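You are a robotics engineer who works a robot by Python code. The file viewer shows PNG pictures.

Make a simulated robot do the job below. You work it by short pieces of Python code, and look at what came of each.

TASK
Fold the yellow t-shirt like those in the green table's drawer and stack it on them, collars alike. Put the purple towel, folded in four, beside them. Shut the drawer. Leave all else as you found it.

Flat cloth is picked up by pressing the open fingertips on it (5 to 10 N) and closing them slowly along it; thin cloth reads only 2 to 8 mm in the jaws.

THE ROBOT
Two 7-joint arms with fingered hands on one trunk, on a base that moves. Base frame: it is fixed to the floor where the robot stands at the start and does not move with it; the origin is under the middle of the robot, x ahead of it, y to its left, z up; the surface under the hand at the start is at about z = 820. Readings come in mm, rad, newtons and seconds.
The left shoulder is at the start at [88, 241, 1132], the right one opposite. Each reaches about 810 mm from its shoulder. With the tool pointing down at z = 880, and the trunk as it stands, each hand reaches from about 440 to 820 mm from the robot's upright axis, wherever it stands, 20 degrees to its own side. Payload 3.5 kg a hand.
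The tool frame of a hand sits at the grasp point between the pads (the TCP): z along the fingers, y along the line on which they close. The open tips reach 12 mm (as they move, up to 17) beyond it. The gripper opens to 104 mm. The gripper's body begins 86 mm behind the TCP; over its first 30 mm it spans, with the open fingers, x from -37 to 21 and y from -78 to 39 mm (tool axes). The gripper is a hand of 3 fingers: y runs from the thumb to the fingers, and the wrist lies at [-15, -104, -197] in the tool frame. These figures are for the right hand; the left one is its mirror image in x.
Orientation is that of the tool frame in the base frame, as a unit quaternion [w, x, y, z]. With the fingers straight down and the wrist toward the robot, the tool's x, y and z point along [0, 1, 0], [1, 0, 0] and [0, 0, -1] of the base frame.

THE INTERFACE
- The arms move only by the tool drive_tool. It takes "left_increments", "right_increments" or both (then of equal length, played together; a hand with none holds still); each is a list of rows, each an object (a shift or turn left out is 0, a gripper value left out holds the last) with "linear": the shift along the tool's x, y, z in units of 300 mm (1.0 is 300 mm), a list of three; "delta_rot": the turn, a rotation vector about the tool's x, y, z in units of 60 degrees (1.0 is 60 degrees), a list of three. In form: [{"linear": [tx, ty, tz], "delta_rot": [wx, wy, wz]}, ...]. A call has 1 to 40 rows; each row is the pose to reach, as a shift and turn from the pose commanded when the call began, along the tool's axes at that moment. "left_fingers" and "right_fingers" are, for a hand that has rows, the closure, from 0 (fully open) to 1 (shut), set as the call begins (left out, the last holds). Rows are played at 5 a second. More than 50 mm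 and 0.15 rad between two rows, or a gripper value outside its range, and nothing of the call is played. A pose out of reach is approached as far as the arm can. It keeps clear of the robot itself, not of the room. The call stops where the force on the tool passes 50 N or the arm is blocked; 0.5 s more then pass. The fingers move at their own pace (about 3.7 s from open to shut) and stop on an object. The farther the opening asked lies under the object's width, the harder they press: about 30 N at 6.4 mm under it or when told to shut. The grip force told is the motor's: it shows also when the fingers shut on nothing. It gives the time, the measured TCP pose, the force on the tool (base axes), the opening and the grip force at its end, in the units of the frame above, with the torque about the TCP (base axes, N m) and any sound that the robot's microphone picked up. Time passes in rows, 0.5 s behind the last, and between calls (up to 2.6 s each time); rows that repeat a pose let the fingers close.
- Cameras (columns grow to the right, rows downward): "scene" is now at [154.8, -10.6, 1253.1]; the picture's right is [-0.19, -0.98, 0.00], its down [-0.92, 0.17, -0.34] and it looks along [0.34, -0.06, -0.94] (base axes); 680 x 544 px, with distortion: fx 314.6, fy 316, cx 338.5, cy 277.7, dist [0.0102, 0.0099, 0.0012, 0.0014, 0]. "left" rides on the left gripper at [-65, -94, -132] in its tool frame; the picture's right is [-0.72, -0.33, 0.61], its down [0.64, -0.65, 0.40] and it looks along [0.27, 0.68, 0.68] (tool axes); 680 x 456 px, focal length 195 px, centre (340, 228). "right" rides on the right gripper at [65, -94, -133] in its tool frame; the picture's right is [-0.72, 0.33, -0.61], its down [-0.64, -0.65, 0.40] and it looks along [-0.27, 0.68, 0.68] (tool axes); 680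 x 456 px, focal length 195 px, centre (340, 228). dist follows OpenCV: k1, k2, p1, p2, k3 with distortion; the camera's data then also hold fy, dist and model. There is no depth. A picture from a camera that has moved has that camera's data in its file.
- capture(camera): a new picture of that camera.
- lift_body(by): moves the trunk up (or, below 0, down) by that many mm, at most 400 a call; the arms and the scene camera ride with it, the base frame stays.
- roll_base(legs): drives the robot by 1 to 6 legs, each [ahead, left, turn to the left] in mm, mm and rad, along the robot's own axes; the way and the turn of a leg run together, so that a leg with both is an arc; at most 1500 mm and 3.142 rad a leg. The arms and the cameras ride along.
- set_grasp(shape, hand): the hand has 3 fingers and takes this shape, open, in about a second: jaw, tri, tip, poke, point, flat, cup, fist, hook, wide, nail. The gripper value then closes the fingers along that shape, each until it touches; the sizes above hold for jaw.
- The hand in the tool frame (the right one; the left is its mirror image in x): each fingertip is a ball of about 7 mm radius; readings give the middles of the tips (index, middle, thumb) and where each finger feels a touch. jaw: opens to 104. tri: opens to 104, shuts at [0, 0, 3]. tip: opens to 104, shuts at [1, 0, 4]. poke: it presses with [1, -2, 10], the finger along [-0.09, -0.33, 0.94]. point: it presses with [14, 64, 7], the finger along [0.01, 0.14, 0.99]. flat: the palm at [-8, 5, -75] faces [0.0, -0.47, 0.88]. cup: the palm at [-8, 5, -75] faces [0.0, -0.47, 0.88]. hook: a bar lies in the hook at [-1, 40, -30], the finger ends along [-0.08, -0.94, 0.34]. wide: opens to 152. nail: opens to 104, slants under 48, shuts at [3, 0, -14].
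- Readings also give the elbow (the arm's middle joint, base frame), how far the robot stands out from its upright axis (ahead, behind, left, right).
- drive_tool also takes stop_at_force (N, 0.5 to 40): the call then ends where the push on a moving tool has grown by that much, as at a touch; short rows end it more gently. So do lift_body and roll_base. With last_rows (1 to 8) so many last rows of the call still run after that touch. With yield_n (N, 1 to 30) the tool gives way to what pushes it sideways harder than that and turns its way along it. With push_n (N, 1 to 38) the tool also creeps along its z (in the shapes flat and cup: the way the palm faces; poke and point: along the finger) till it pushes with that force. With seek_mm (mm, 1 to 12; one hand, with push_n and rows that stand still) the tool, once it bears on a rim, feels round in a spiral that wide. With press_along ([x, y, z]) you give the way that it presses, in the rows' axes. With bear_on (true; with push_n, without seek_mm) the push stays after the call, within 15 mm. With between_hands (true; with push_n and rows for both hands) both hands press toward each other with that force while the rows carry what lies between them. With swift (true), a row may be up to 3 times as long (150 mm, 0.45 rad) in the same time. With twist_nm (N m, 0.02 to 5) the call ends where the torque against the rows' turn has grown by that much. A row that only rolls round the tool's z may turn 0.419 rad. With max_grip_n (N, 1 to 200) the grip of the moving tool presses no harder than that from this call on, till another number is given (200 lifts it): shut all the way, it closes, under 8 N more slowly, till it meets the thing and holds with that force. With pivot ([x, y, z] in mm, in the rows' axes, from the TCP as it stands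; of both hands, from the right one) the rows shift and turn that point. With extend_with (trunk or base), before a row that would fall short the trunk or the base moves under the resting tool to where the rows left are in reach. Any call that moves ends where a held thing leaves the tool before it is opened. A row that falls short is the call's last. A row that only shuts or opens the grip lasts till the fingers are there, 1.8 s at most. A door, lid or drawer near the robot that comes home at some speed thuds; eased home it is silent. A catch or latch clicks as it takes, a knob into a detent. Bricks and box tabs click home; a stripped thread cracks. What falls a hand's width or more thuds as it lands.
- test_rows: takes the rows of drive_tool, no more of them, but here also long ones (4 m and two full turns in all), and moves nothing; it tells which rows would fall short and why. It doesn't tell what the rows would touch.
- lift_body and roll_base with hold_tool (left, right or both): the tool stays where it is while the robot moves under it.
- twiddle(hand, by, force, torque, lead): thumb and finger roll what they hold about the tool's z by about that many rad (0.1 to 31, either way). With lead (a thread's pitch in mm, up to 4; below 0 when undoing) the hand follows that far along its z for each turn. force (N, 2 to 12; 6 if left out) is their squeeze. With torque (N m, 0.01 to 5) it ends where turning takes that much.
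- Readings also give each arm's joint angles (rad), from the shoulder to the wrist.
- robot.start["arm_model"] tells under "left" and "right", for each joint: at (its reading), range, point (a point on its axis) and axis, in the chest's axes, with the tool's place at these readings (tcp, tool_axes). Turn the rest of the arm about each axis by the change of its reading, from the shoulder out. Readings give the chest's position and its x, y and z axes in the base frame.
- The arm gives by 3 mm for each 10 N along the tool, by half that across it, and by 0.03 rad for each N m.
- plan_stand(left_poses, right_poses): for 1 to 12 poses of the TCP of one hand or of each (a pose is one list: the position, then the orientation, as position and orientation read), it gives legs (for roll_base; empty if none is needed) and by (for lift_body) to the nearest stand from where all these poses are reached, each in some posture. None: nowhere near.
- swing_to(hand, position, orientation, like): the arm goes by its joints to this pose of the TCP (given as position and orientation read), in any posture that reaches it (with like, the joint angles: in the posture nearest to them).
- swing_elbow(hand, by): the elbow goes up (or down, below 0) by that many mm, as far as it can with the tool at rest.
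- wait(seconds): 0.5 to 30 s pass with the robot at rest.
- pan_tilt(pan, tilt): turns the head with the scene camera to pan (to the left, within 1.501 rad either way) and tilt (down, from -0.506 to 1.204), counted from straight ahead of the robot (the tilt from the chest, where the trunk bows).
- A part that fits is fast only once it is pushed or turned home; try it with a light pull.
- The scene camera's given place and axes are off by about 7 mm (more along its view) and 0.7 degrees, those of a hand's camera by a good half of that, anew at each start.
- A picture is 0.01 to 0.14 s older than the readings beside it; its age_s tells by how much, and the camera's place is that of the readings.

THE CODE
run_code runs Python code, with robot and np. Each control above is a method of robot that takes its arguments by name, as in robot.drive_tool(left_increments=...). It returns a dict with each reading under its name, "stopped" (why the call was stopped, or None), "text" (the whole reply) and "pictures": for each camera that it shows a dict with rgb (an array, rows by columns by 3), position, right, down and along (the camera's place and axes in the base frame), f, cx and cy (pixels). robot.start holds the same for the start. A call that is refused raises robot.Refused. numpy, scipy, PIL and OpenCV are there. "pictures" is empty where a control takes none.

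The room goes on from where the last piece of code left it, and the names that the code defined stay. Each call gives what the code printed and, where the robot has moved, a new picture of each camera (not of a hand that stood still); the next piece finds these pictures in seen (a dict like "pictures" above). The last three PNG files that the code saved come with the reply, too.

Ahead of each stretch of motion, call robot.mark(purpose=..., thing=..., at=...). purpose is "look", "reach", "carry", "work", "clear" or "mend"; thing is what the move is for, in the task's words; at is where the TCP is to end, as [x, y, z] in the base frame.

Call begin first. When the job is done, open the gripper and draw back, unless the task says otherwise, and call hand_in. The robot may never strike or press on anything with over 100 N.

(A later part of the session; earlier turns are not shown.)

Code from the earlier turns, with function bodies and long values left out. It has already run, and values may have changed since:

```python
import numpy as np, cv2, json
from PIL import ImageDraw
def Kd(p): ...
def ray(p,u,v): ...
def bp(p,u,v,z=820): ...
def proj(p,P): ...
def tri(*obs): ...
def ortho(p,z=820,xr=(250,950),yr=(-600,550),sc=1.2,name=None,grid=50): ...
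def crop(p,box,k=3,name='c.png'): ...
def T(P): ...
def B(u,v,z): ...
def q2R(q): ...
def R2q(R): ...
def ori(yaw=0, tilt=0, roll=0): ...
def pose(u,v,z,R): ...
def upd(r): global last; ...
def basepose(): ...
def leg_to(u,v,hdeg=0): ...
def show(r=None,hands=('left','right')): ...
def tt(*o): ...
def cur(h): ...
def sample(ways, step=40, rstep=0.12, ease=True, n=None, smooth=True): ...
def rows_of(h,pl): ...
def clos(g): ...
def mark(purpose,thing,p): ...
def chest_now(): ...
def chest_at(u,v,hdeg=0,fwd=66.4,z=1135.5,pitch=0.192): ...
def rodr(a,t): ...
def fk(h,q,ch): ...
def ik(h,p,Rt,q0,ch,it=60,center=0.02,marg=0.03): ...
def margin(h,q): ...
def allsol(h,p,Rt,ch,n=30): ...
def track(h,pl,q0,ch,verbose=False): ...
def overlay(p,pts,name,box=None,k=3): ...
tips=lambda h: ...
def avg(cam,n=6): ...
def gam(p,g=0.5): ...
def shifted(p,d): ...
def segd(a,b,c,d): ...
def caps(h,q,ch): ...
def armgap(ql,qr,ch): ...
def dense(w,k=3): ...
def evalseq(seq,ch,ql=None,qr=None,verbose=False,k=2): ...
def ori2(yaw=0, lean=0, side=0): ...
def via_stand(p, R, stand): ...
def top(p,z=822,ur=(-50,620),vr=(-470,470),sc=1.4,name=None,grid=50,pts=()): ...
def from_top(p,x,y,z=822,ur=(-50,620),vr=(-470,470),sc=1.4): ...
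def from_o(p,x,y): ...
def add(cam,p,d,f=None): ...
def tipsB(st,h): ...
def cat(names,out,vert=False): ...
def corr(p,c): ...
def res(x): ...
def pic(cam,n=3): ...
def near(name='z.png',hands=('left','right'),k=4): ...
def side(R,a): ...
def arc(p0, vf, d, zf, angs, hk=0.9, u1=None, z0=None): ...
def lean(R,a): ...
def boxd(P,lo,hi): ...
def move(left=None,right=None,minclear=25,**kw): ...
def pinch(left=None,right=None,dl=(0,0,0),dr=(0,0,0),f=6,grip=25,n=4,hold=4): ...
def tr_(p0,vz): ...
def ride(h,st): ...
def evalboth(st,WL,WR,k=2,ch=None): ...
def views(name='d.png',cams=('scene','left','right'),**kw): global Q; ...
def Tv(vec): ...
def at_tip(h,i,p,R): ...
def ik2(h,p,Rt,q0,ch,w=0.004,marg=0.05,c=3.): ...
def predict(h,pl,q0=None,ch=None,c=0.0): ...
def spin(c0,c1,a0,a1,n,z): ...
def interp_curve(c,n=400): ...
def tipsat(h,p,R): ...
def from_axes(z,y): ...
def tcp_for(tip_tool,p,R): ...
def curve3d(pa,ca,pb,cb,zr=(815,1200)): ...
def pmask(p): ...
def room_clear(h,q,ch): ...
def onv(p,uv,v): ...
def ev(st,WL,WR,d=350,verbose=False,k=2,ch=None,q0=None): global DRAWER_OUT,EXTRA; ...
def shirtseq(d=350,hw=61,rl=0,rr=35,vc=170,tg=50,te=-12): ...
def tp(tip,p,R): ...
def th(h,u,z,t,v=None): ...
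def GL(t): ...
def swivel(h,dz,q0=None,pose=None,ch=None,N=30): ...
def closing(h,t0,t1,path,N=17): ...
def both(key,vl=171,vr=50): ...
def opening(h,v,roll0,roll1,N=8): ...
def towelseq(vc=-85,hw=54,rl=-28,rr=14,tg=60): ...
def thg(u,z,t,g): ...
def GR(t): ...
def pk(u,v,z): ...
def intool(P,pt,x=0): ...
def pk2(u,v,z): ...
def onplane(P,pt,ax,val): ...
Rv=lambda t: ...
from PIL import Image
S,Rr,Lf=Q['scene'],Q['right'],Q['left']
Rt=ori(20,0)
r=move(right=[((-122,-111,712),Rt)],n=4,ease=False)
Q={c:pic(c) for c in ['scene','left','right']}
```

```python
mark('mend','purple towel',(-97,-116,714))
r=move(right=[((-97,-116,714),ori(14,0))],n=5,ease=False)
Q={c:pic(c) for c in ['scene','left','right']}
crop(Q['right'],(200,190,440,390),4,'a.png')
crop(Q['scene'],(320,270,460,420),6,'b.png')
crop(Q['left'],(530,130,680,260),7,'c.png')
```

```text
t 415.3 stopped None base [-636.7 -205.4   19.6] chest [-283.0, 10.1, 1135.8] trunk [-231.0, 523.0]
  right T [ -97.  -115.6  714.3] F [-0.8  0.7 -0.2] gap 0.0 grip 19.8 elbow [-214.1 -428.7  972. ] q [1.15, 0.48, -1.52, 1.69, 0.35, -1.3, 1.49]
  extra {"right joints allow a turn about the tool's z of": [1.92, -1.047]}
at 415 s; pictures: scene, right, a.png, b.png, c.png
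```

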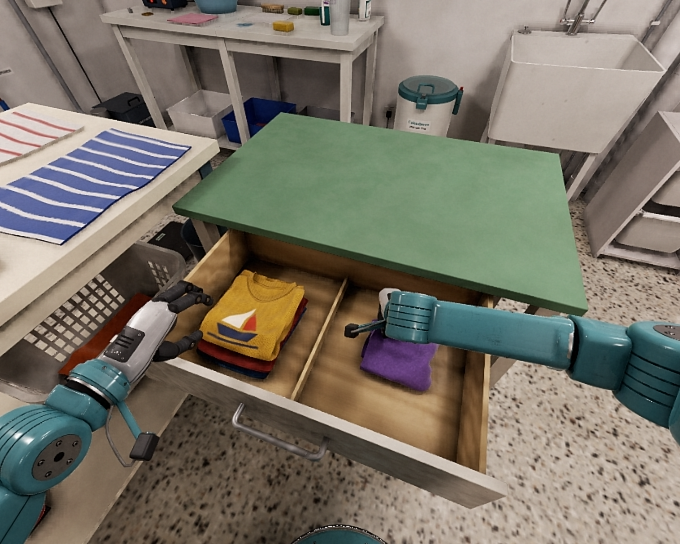

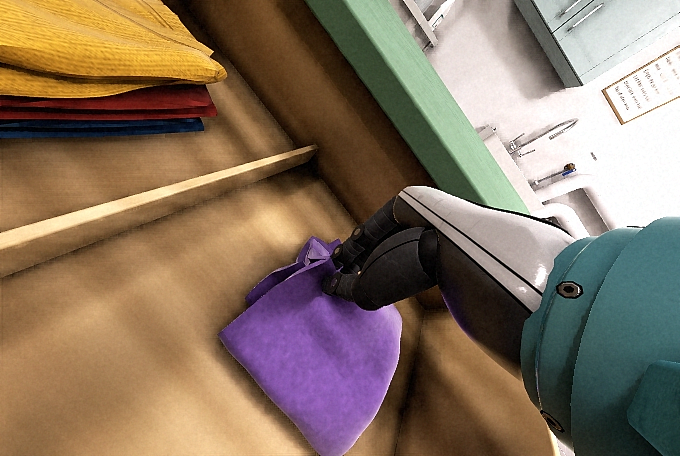

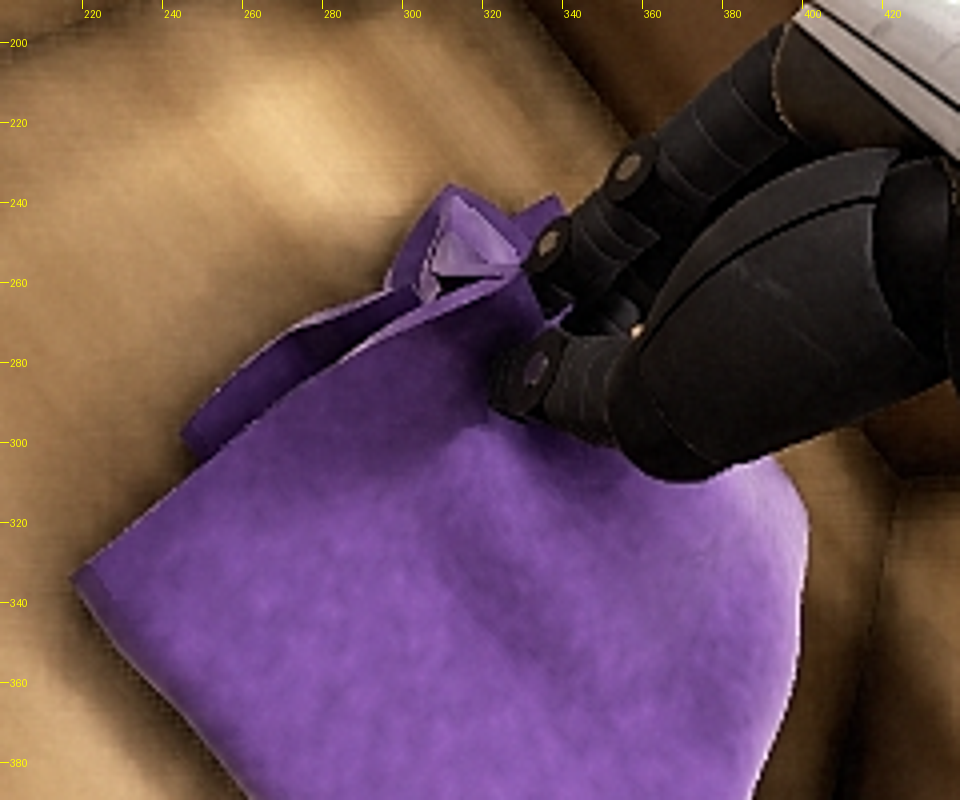

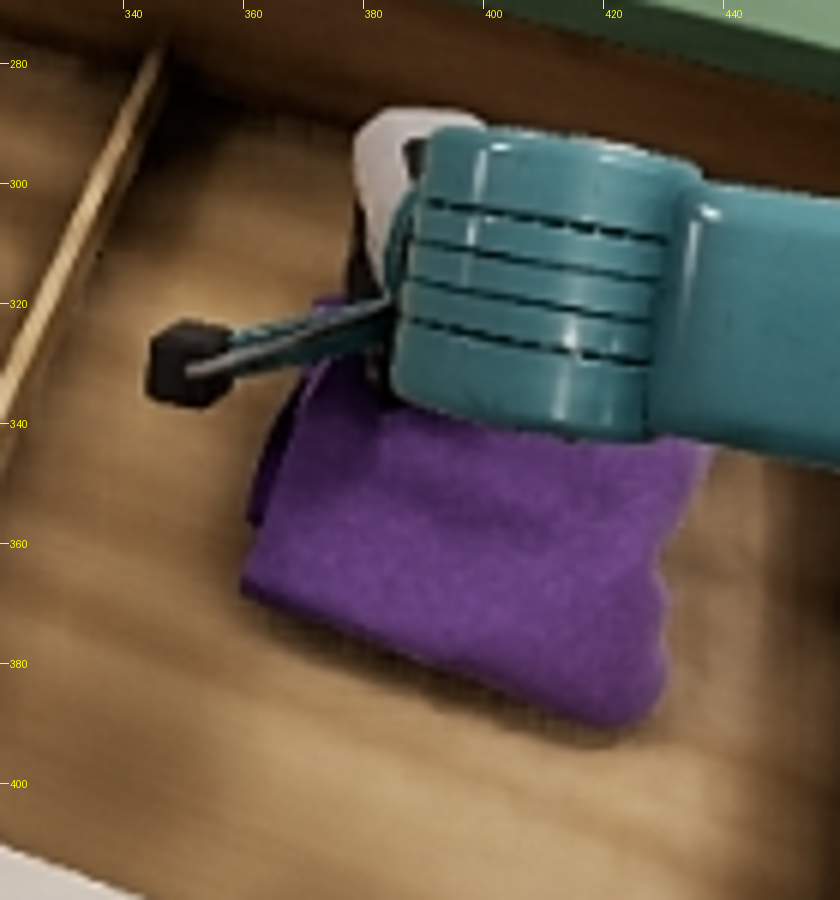

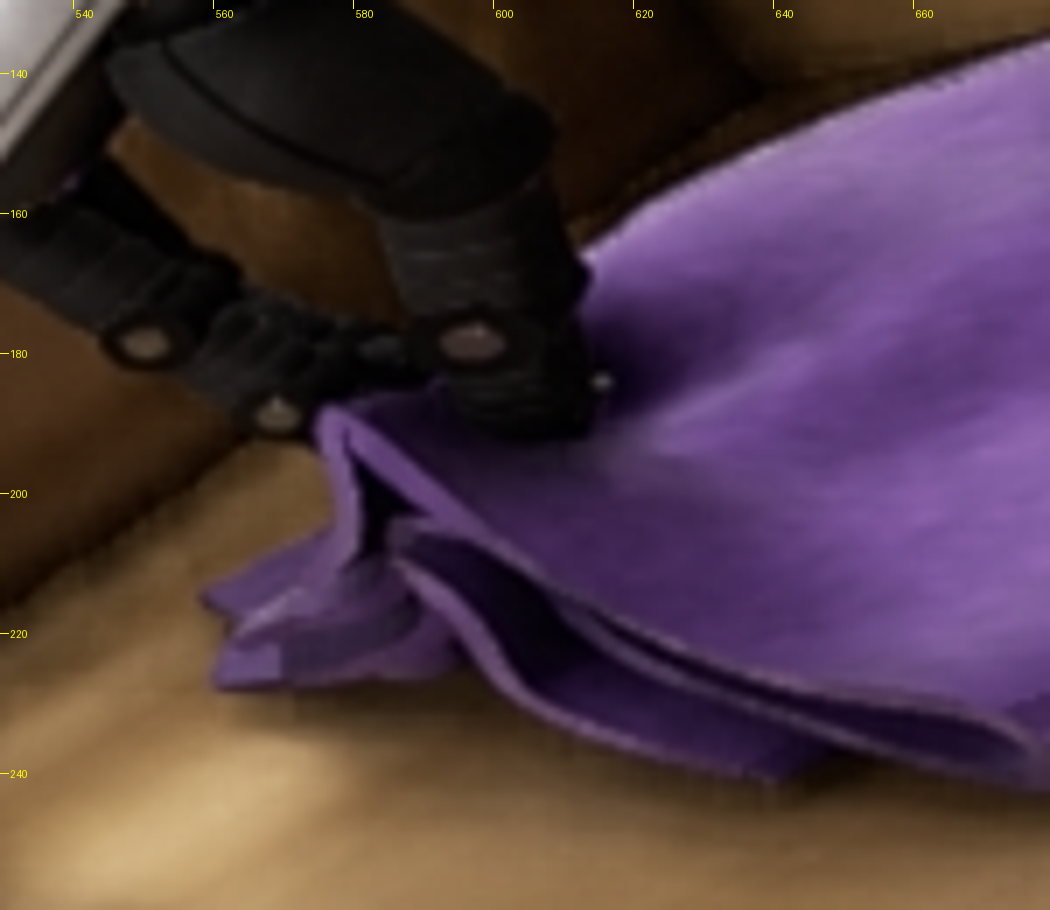

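```python
S,Rr,Lf=Q['scene'],Q['right'],Q['left']
def rp(x,y): return (200+x/4-.5,190+y/4-.5)
def lp(x,y): return (530+x/7-.5,130+y/7-.5)
def sp(x,y): return (320+x/6-.5,270+y/6-.5)
pts={}
for n,a,b in [('L4',rp(553,195),lp(198,597)),('L3',rp(452,185),lp(212,686)),('L2',rp(455,197),lp(230,636)),('L1',rp(450,232),lp(300,600)),('NLlow',rp(180,435),lp(775,780)),('NLup',rp(70,578),lp(1040,765)),('ridge1',rp(520,268),lp(325,410)),('ridge3',rp(390,290),lp(392,555))]:
    print(n,end=' '); pts[n]=tt((Rr,*a),(Lf,*b))
print(tt((Rr,*rp(180,435)),(S,*sp(248,520)))); print(tt((Rr,*rp(70,578)),(S,*sp(240,583))))
I=Image.fromarray(gam(Lf,.45)['rgb']).crop((545,170,665,255)).resize((1200,850),Image.BICUBIC);I.save('a.png')
I=Image.fromarray(gam(Rr,.55)['rgb']).crop((235,220,375,320)).resize((1260,900),Image.BICUBIC);I.save('b.png')
```

```text
L4 [ -24.2 -106.   665.2] [0.9, 0.9]
L3 [-53.  -81.9 662.6] [0.5, 0.5]
L2 [-67.8 -84.  678.7] [0.7, 0.7]
L1 [-82.9 -89.7 686.3] [0.4, 0.4]
NLlow [-153.2  -84.1  662.2] [1.0, 1.0]
NLup [-183.1  -89.1  670.5] [1.9, 1.9]
ridge1 [-107.1 -100.2  728.8] [0.5, 0.5]
ridge3 [-117.3  -87.7  704.2] [1.2, 1.2]
[-157.7  -83.8  675.8] [0.3, 0.3]
[-157.7  -83.8  675.8]
[-186.1  -89.1  685.8] [0.1, 0.1]
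[-186.1  -89.1  685.8]
at 415 s; pictures: a.png, b.png
```

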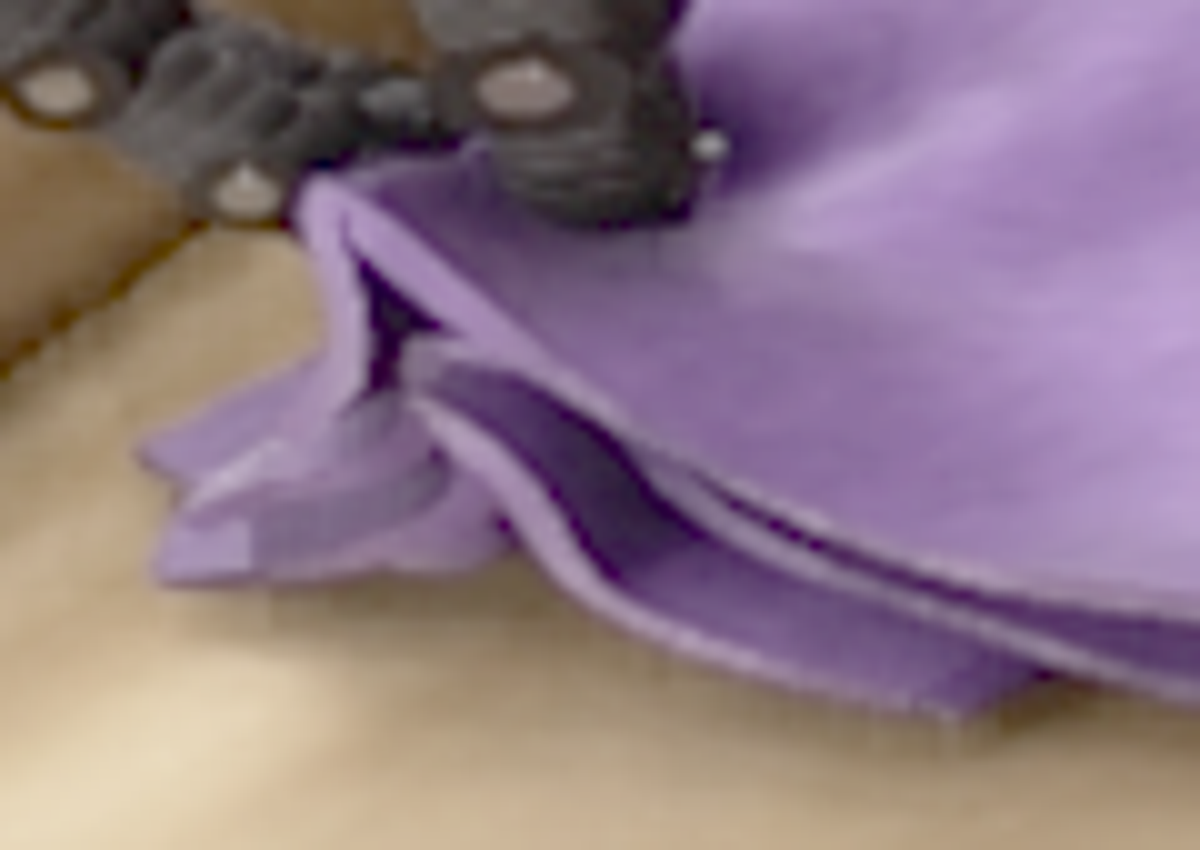

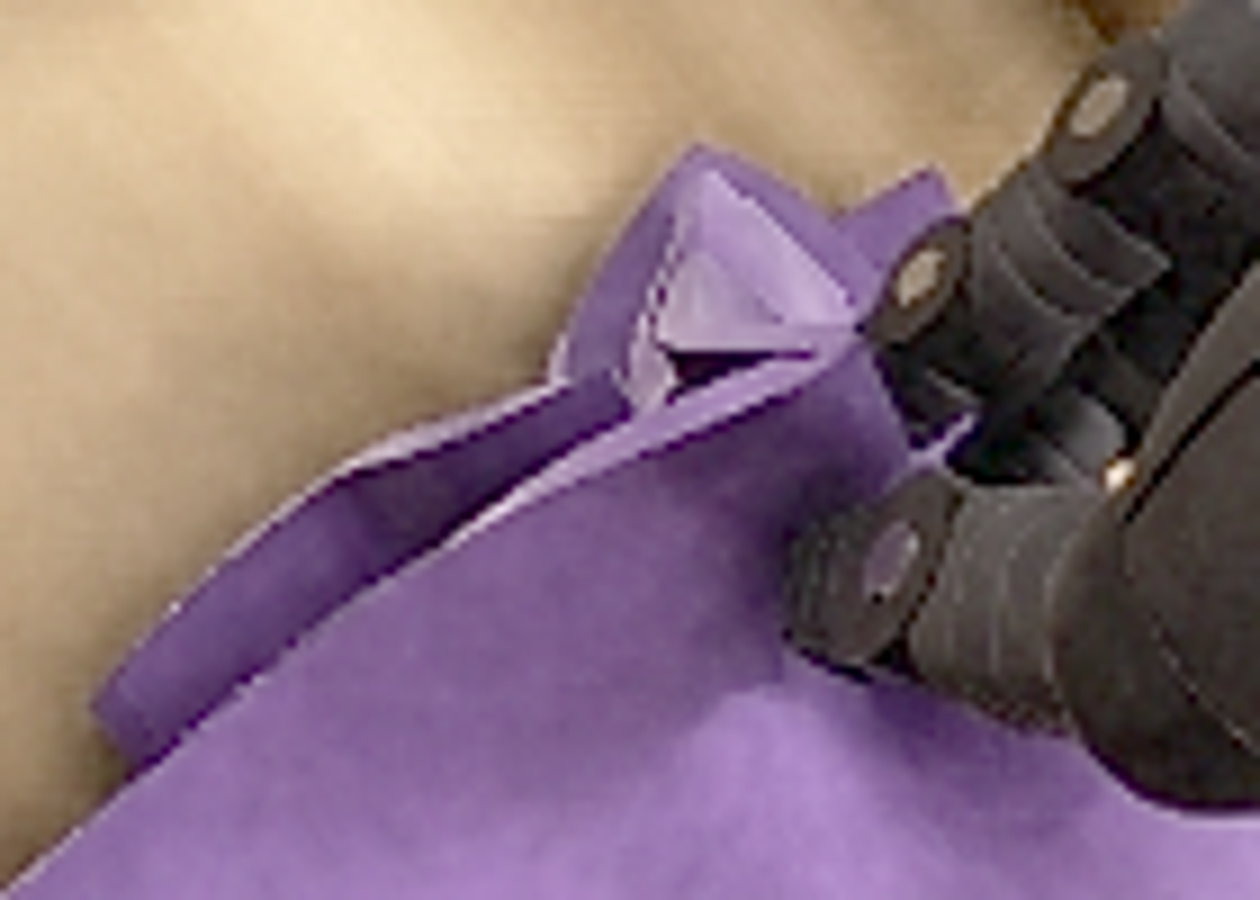

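```python
import os,glob,time
fs=sorted(glob.glob('/workdir/runs/start0/**',recursive=True),key=os.path.getmtime)
print(len(fs)); print([os.path.basename(f) for f in fs[-150:]])
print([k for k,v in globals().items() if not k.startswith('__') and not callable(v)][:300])
```

```text
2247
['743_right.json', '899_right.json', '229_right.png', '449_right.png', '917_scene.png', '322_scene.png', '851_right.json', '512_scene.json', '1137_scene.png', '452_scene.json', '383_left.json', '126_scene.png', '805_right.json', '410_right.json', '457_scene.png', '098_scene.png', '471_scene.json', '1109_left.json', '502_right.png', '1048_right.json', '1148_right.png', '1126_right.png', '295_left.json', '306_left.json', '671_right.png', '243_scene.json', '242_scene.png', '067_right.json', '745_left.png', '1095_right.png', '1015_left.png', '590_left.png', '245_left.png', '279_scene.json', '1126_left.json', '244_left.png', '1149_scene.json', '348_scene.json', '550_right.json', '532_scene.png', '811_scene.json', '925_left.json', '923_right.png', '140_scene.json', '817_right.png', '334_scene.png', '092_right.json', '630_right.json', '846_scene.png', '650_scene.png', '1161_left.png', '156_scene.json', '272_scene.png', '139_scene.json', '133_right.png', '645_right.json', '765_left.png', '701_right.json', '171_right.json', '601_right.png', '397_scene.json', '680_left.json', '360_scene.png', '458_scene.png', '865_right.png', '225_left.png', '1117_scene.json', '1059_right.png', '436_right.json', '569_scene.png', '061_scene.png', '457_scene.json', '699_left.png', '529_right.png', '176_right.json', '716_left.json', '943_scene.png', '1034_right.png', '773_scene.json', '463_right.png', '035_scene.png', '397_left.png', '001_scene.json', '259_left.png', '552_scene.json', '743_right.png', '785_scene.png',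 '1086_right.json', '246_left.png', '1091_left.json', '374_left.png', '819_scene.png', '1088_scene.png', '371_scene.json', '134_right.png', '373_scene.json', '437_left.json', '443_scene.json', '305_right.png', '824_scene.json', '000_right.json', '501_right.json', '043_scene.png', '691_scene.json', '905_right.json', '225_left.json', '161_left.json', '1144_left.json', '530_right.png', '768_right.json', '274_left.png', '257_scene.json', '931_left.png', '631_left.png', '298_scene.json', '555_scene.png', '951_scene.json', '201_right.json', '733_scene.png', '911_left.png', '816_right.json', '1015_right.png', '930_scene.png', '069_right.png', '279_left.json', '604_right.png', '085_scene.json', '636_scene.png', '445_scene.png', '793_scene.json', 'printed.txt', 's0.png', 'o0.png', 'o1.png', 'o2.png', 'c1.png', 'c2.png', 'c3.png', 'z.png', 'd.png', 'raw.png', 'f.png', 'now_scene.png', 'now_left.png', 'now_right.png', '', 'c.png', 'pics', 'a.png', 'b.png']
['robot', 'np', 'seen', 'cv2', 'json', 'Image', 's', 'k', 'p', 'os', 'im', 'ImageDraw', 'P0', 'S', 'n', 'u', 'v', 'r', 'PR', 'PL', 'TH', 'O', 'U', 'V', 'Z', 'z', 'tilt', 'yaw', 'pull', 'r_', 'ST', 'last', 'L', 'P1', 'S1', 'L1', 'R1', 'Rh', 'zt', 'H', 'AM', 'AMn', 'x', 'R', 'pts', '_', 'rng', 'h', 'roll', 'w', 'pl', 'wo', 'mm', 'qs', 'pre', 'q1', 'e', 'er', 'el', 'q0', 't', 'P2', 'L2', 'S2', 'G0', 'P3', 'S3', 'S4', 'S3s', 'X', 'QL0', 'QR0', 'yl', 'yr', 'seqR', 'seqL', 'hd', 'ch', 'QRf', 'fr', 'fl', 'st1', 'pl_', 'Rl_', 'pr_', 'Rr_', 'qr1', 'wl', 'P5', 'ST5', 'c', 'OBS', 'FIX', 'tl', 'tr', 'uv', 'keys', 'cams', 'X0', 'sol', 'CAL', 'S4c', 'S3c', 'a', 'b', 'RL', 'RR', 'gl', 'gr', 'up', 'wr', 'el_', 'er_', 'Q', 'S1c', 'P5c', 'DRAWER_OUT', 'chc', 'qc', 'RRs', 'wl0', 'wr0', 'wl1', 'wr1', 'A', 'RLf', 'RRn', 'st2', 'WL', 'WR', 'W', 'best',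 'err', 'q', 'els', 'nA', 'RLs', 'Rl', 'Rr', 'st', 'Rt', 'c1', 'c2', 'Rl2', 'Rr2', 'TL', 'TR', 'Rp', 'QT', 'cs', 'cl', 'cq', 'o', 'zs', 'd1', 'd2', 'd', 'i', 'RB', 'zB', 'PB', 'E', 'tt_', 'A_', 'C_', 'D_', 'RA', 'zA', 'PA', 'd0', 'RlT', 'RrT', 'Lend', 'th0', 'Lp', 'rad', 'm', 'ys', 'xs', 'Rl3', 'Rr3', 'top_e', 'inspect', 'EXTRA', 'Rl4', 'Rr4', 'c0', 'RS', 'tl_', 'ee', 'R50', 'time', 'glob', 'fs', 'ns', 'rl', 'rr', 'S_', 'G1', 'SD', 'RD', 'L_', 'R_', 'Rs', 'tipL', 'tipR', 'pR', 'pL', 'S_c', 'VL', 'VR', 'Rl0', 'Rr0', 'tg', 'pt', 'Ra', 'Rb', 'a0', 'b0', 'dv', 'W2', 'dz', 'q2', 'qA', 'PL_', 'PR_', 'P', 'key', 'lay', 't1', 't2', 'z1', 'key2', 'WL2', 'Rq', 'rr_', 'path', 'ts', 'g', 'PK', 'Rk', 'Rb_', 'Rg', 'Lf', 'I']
at 415 s; pictures: none, as the robot has not moved
```

```python
sc=sorted(glob.glob('/workdir/runs/start0/pics/*_scene.png'),key=lambda f:int(os.path.basename(f).split('_')[0]))
print(len(sc)); print(open(sc[-1].replace('.png','.json')).read()[:500])
# pick distinct pictures
sel=[];prev=None
for f in sc:
    a=cv2.resize(cv2.imread(f,0),(85,68),interpolation=cv2.INTER_AREA).astype(float)
    if prev is None or (np.abs(a-prev)>25).sum()>12: sel.append(f);prev=a
print(len(sel))
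def sheet(fl,name,box=(250,90,680,460),w=300,cols=5):
    h=int(w*(box[3]-box[1])/(box[2]-box[0]));rows=(len(fl)+cols-1)//cols
    I=Image.new('RGB',(w*cols,h*rows))
    for i,f in enumerate(fl):
        t=Image.open(f).convert('RGB').crop(box).resize((w,h));ImageDraw.Draw(t).text((3,3),os.path.basename(f),fill=(255,255,0));I.paste(t,((i%cols)*w,(i//cols)*h))
    I.save(name)
sheet(sel[-60:-40],'a.png',box=(100,60,680,480));sheet(sel[-40:-20],'b.png',box=(100,60,680,480));sheet(sel[-20:],'c.png',box=(100,60,680,480))
```

```text
375
{"position": [-169.5, 6.4, 1279.9], "right": [-0.0325, -0.9995, 0.0], "down": [-0.7498, 0.0244, -0.6612], "along": [0.6608, -0.0214, -0.7502], "f": 314.6, "cx": 338.5, "cy": 277.7, "fy": 316.0, "dist": [0.0102, 0.0099, 0.0012, 0.0014, 0], "model": "radial", "age_s": 0.042}
101
at 415 s; pictures: a.png, b.png, c.png
```

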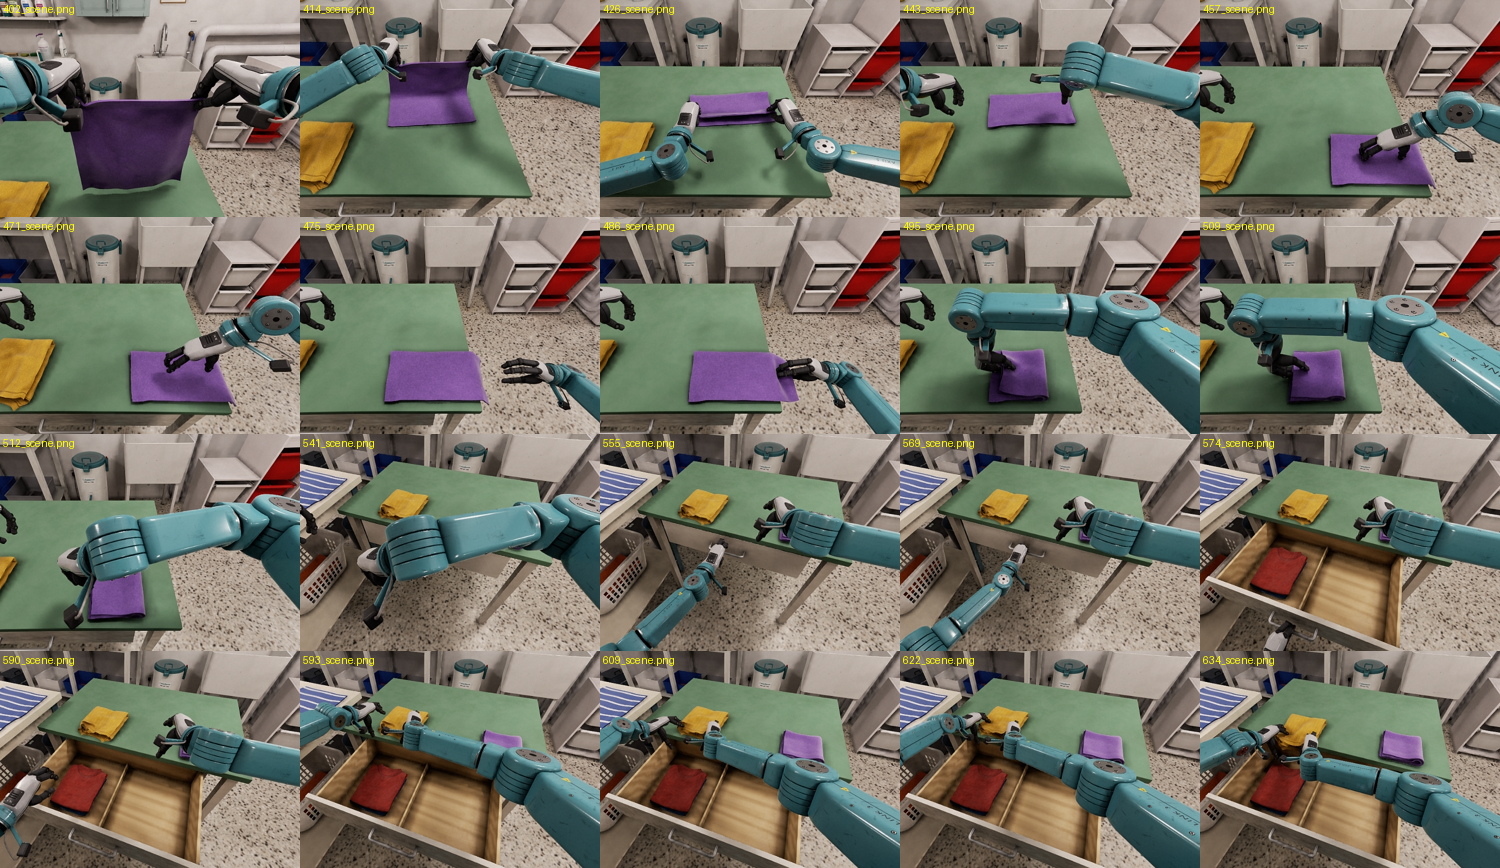

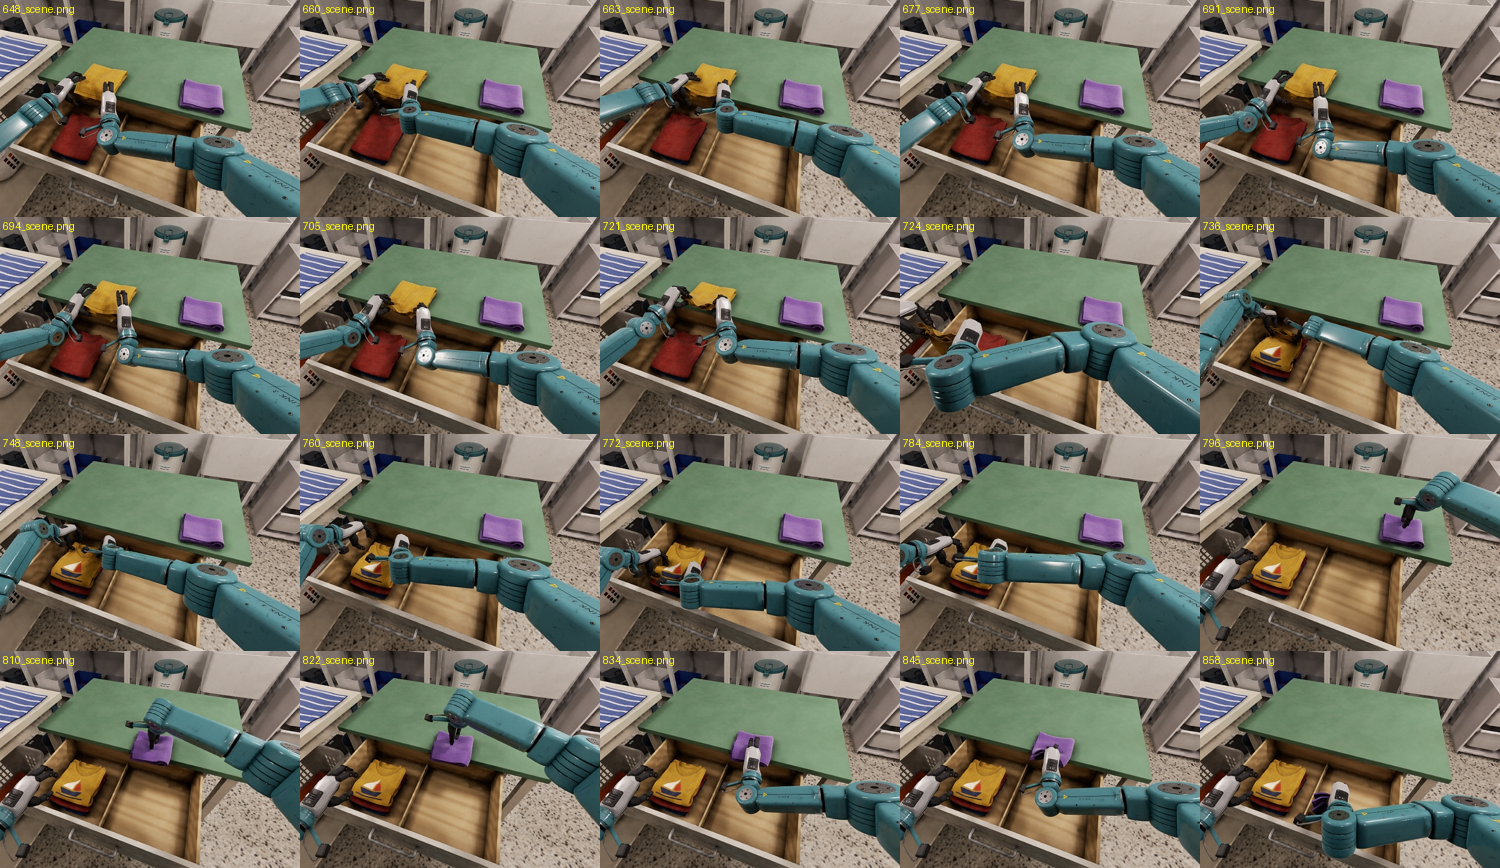

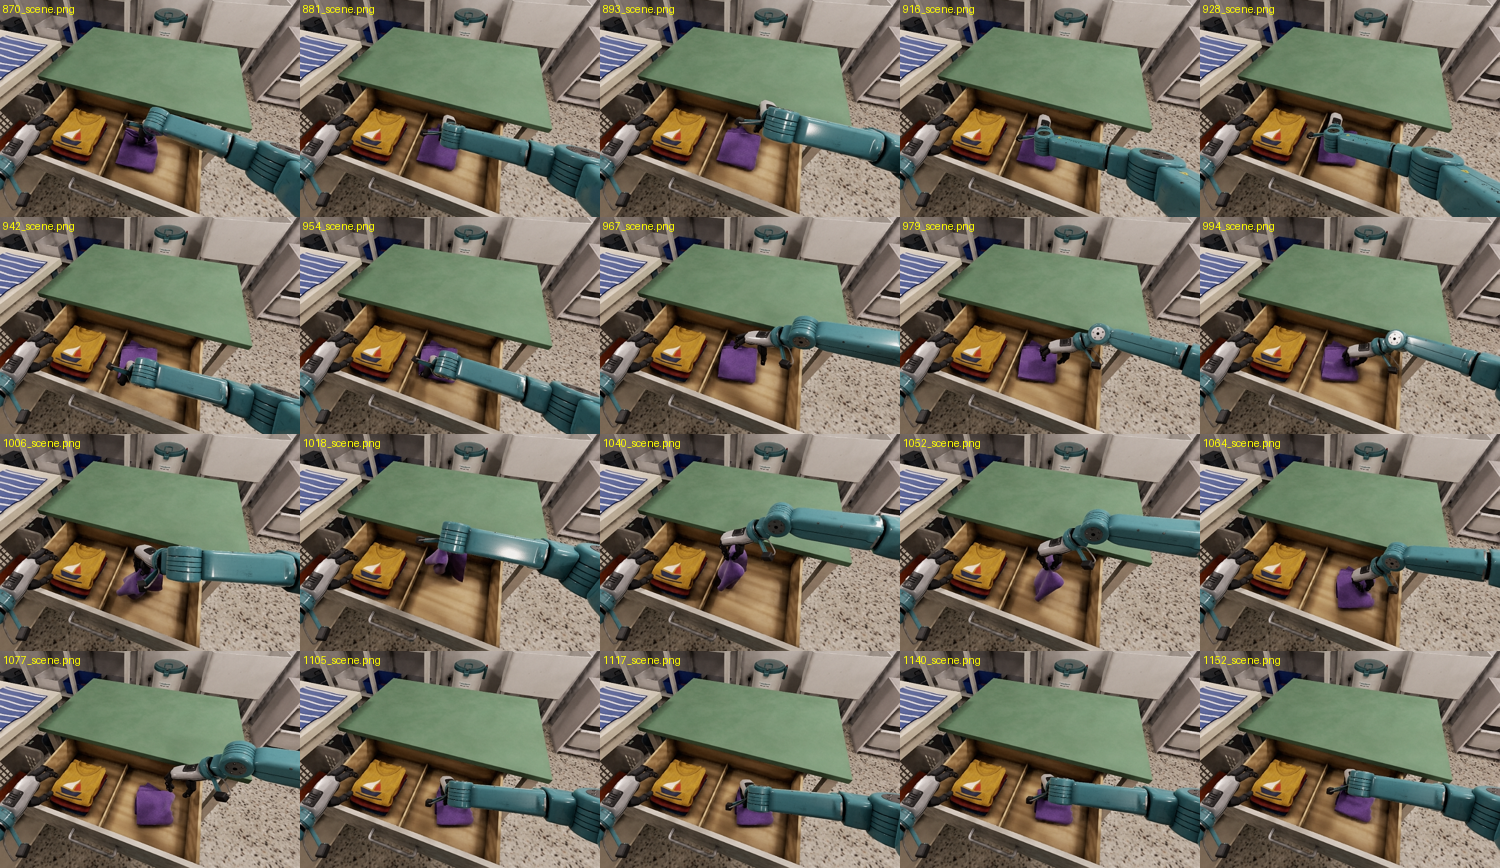

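```python
D_='/workdir/runs/start0/pics/'
def old(n,c):
    j=json.load(open(f'{D_}{n}_{c}.json')); j['rgb']=np.array(Image.open(f'{D_}{n}_{c}.png').convert('RGB')); return j
names=[os.path.basename(f) for f in sorted(glob.glob(D_+'*.png'),key=lambda f:int(os.path.basename(f).split('_')[0]))]
print([n for n in names if 840<=int(n.split('_')[0])<=900])
fl=[D_+n for n in names if 845<=int(n.split('_')[0])<=896 and 'right' in n]
sel2=[];prev=None
for f in fl:
    a=cv2.resize(cv2.imread(f,0),(85,57),interpolation=cv2.INTER_AREA).astype(float)
    if prev is None or (np.abs(a-prev)>25).sum()>12: sel2.append(f);prev=a
sheet(sel2,'a.png',box=(140,140,500,456),w=480,cols=3)
sheet([D_+'443_scene.png',D_+'475_scene.png',D_+'784_scene.png',D_+'893_scene.png'],'b.png',box=(260,170,580,420),w=700,cols=2)
txt=open('/workdir/runs/start0/printed.txt').read(); print(len(txt)); print(txt[-1500:])
```

```text
['840_right.png', '841_right.png', '842_right.png', '843_right.png', '843_left.png', '843_scene.png', '845_scene.png', '846_scene.png', '847_scene.png', '848_left.png', '849_left.png', '850_left.png', '851_right.png', '852_right.png', '853_right.png', '855_right.png', '855_left.png', '855_scene.png', '858_scene.png', '859_scene.png', '860_scene.png', '861_left.png', '862_left.png', '863_left.png', '864_right.png', '865_right.png', '866_right.png', '867_scene.png', '867_left.png', '867_right.png', '870_scene.png', '871_scene.png', '872_scene.png', '873_left.png', '874_left.png', '875_left.png', '876_right.png', '877_right.png', '878_right.png', '879_scene.png', '879_left.png', '879_right.png', '881_scene.png', '882_scene.png', '883_scene.png', '884_right.png', '885_right.png', '886_right.png', '887_scene.png', '887_right.png', '887_left.png', '888_left.png', '889_left.png', '890_left.png',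 '893_scene.png', '894_scene.png', '895_scene.png', '896_left.png', '897_left.png', '898_left.png', '899_right.png', '900_right.png']
0
at 415 s; pictures: a.png, b.png
```

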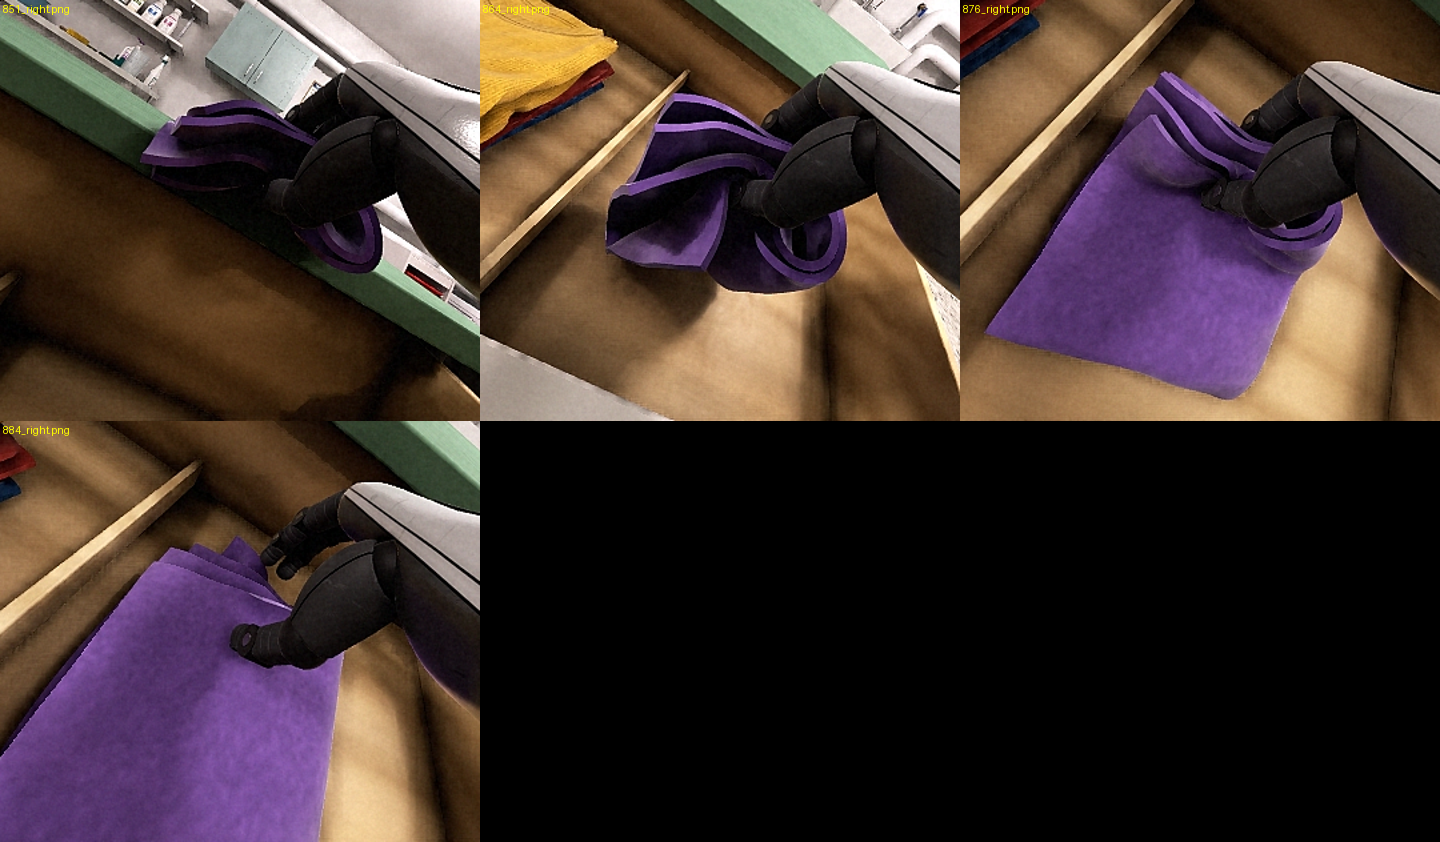

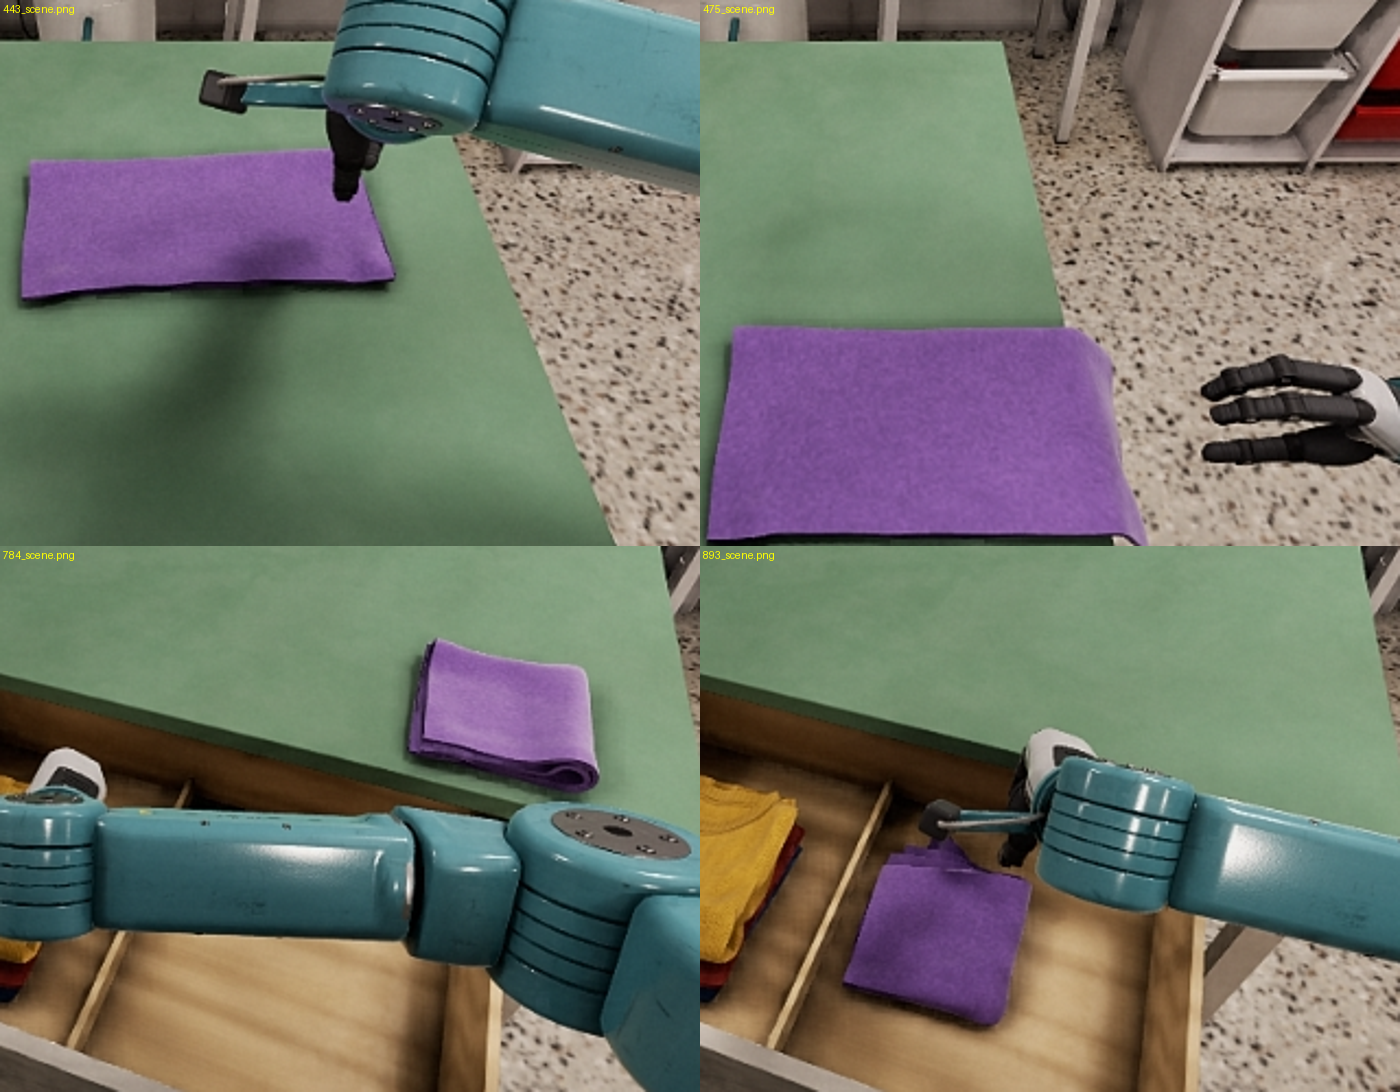

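```python
mark('mend','purple towel',(-135,-125,790))
r=move(right=[((-135,-125,790),ori(20,0))],n=6)
Q={c:pic(c) for c in ['scene','left','right']}
crop(Q['right'],(200,190,440,390),4,'a.png')
crop(Q['left'],(480,40,680,260),4,'c.png')
```

```text
t 417.0 stopped None base [-636.7 -205.4   19.6] chest [-283.1, 10.1, 1136.2] trunk [-231.0, 523.0]
  right T [-135.1 -124.9  789.5] F [-0.4  0.2 -0.9] gap 0.0 grip 19.8 elbow [-200.1 -453.3 1004. ] q [1.26, 0.57, -1.5, 2.0, 0.46, -1.46, 1.45]
  extra {"right joints allow a turn about the tool's z of": [1.745, -3.84]}
at 417 s; pictures: scene, right, a.png, c.png
```

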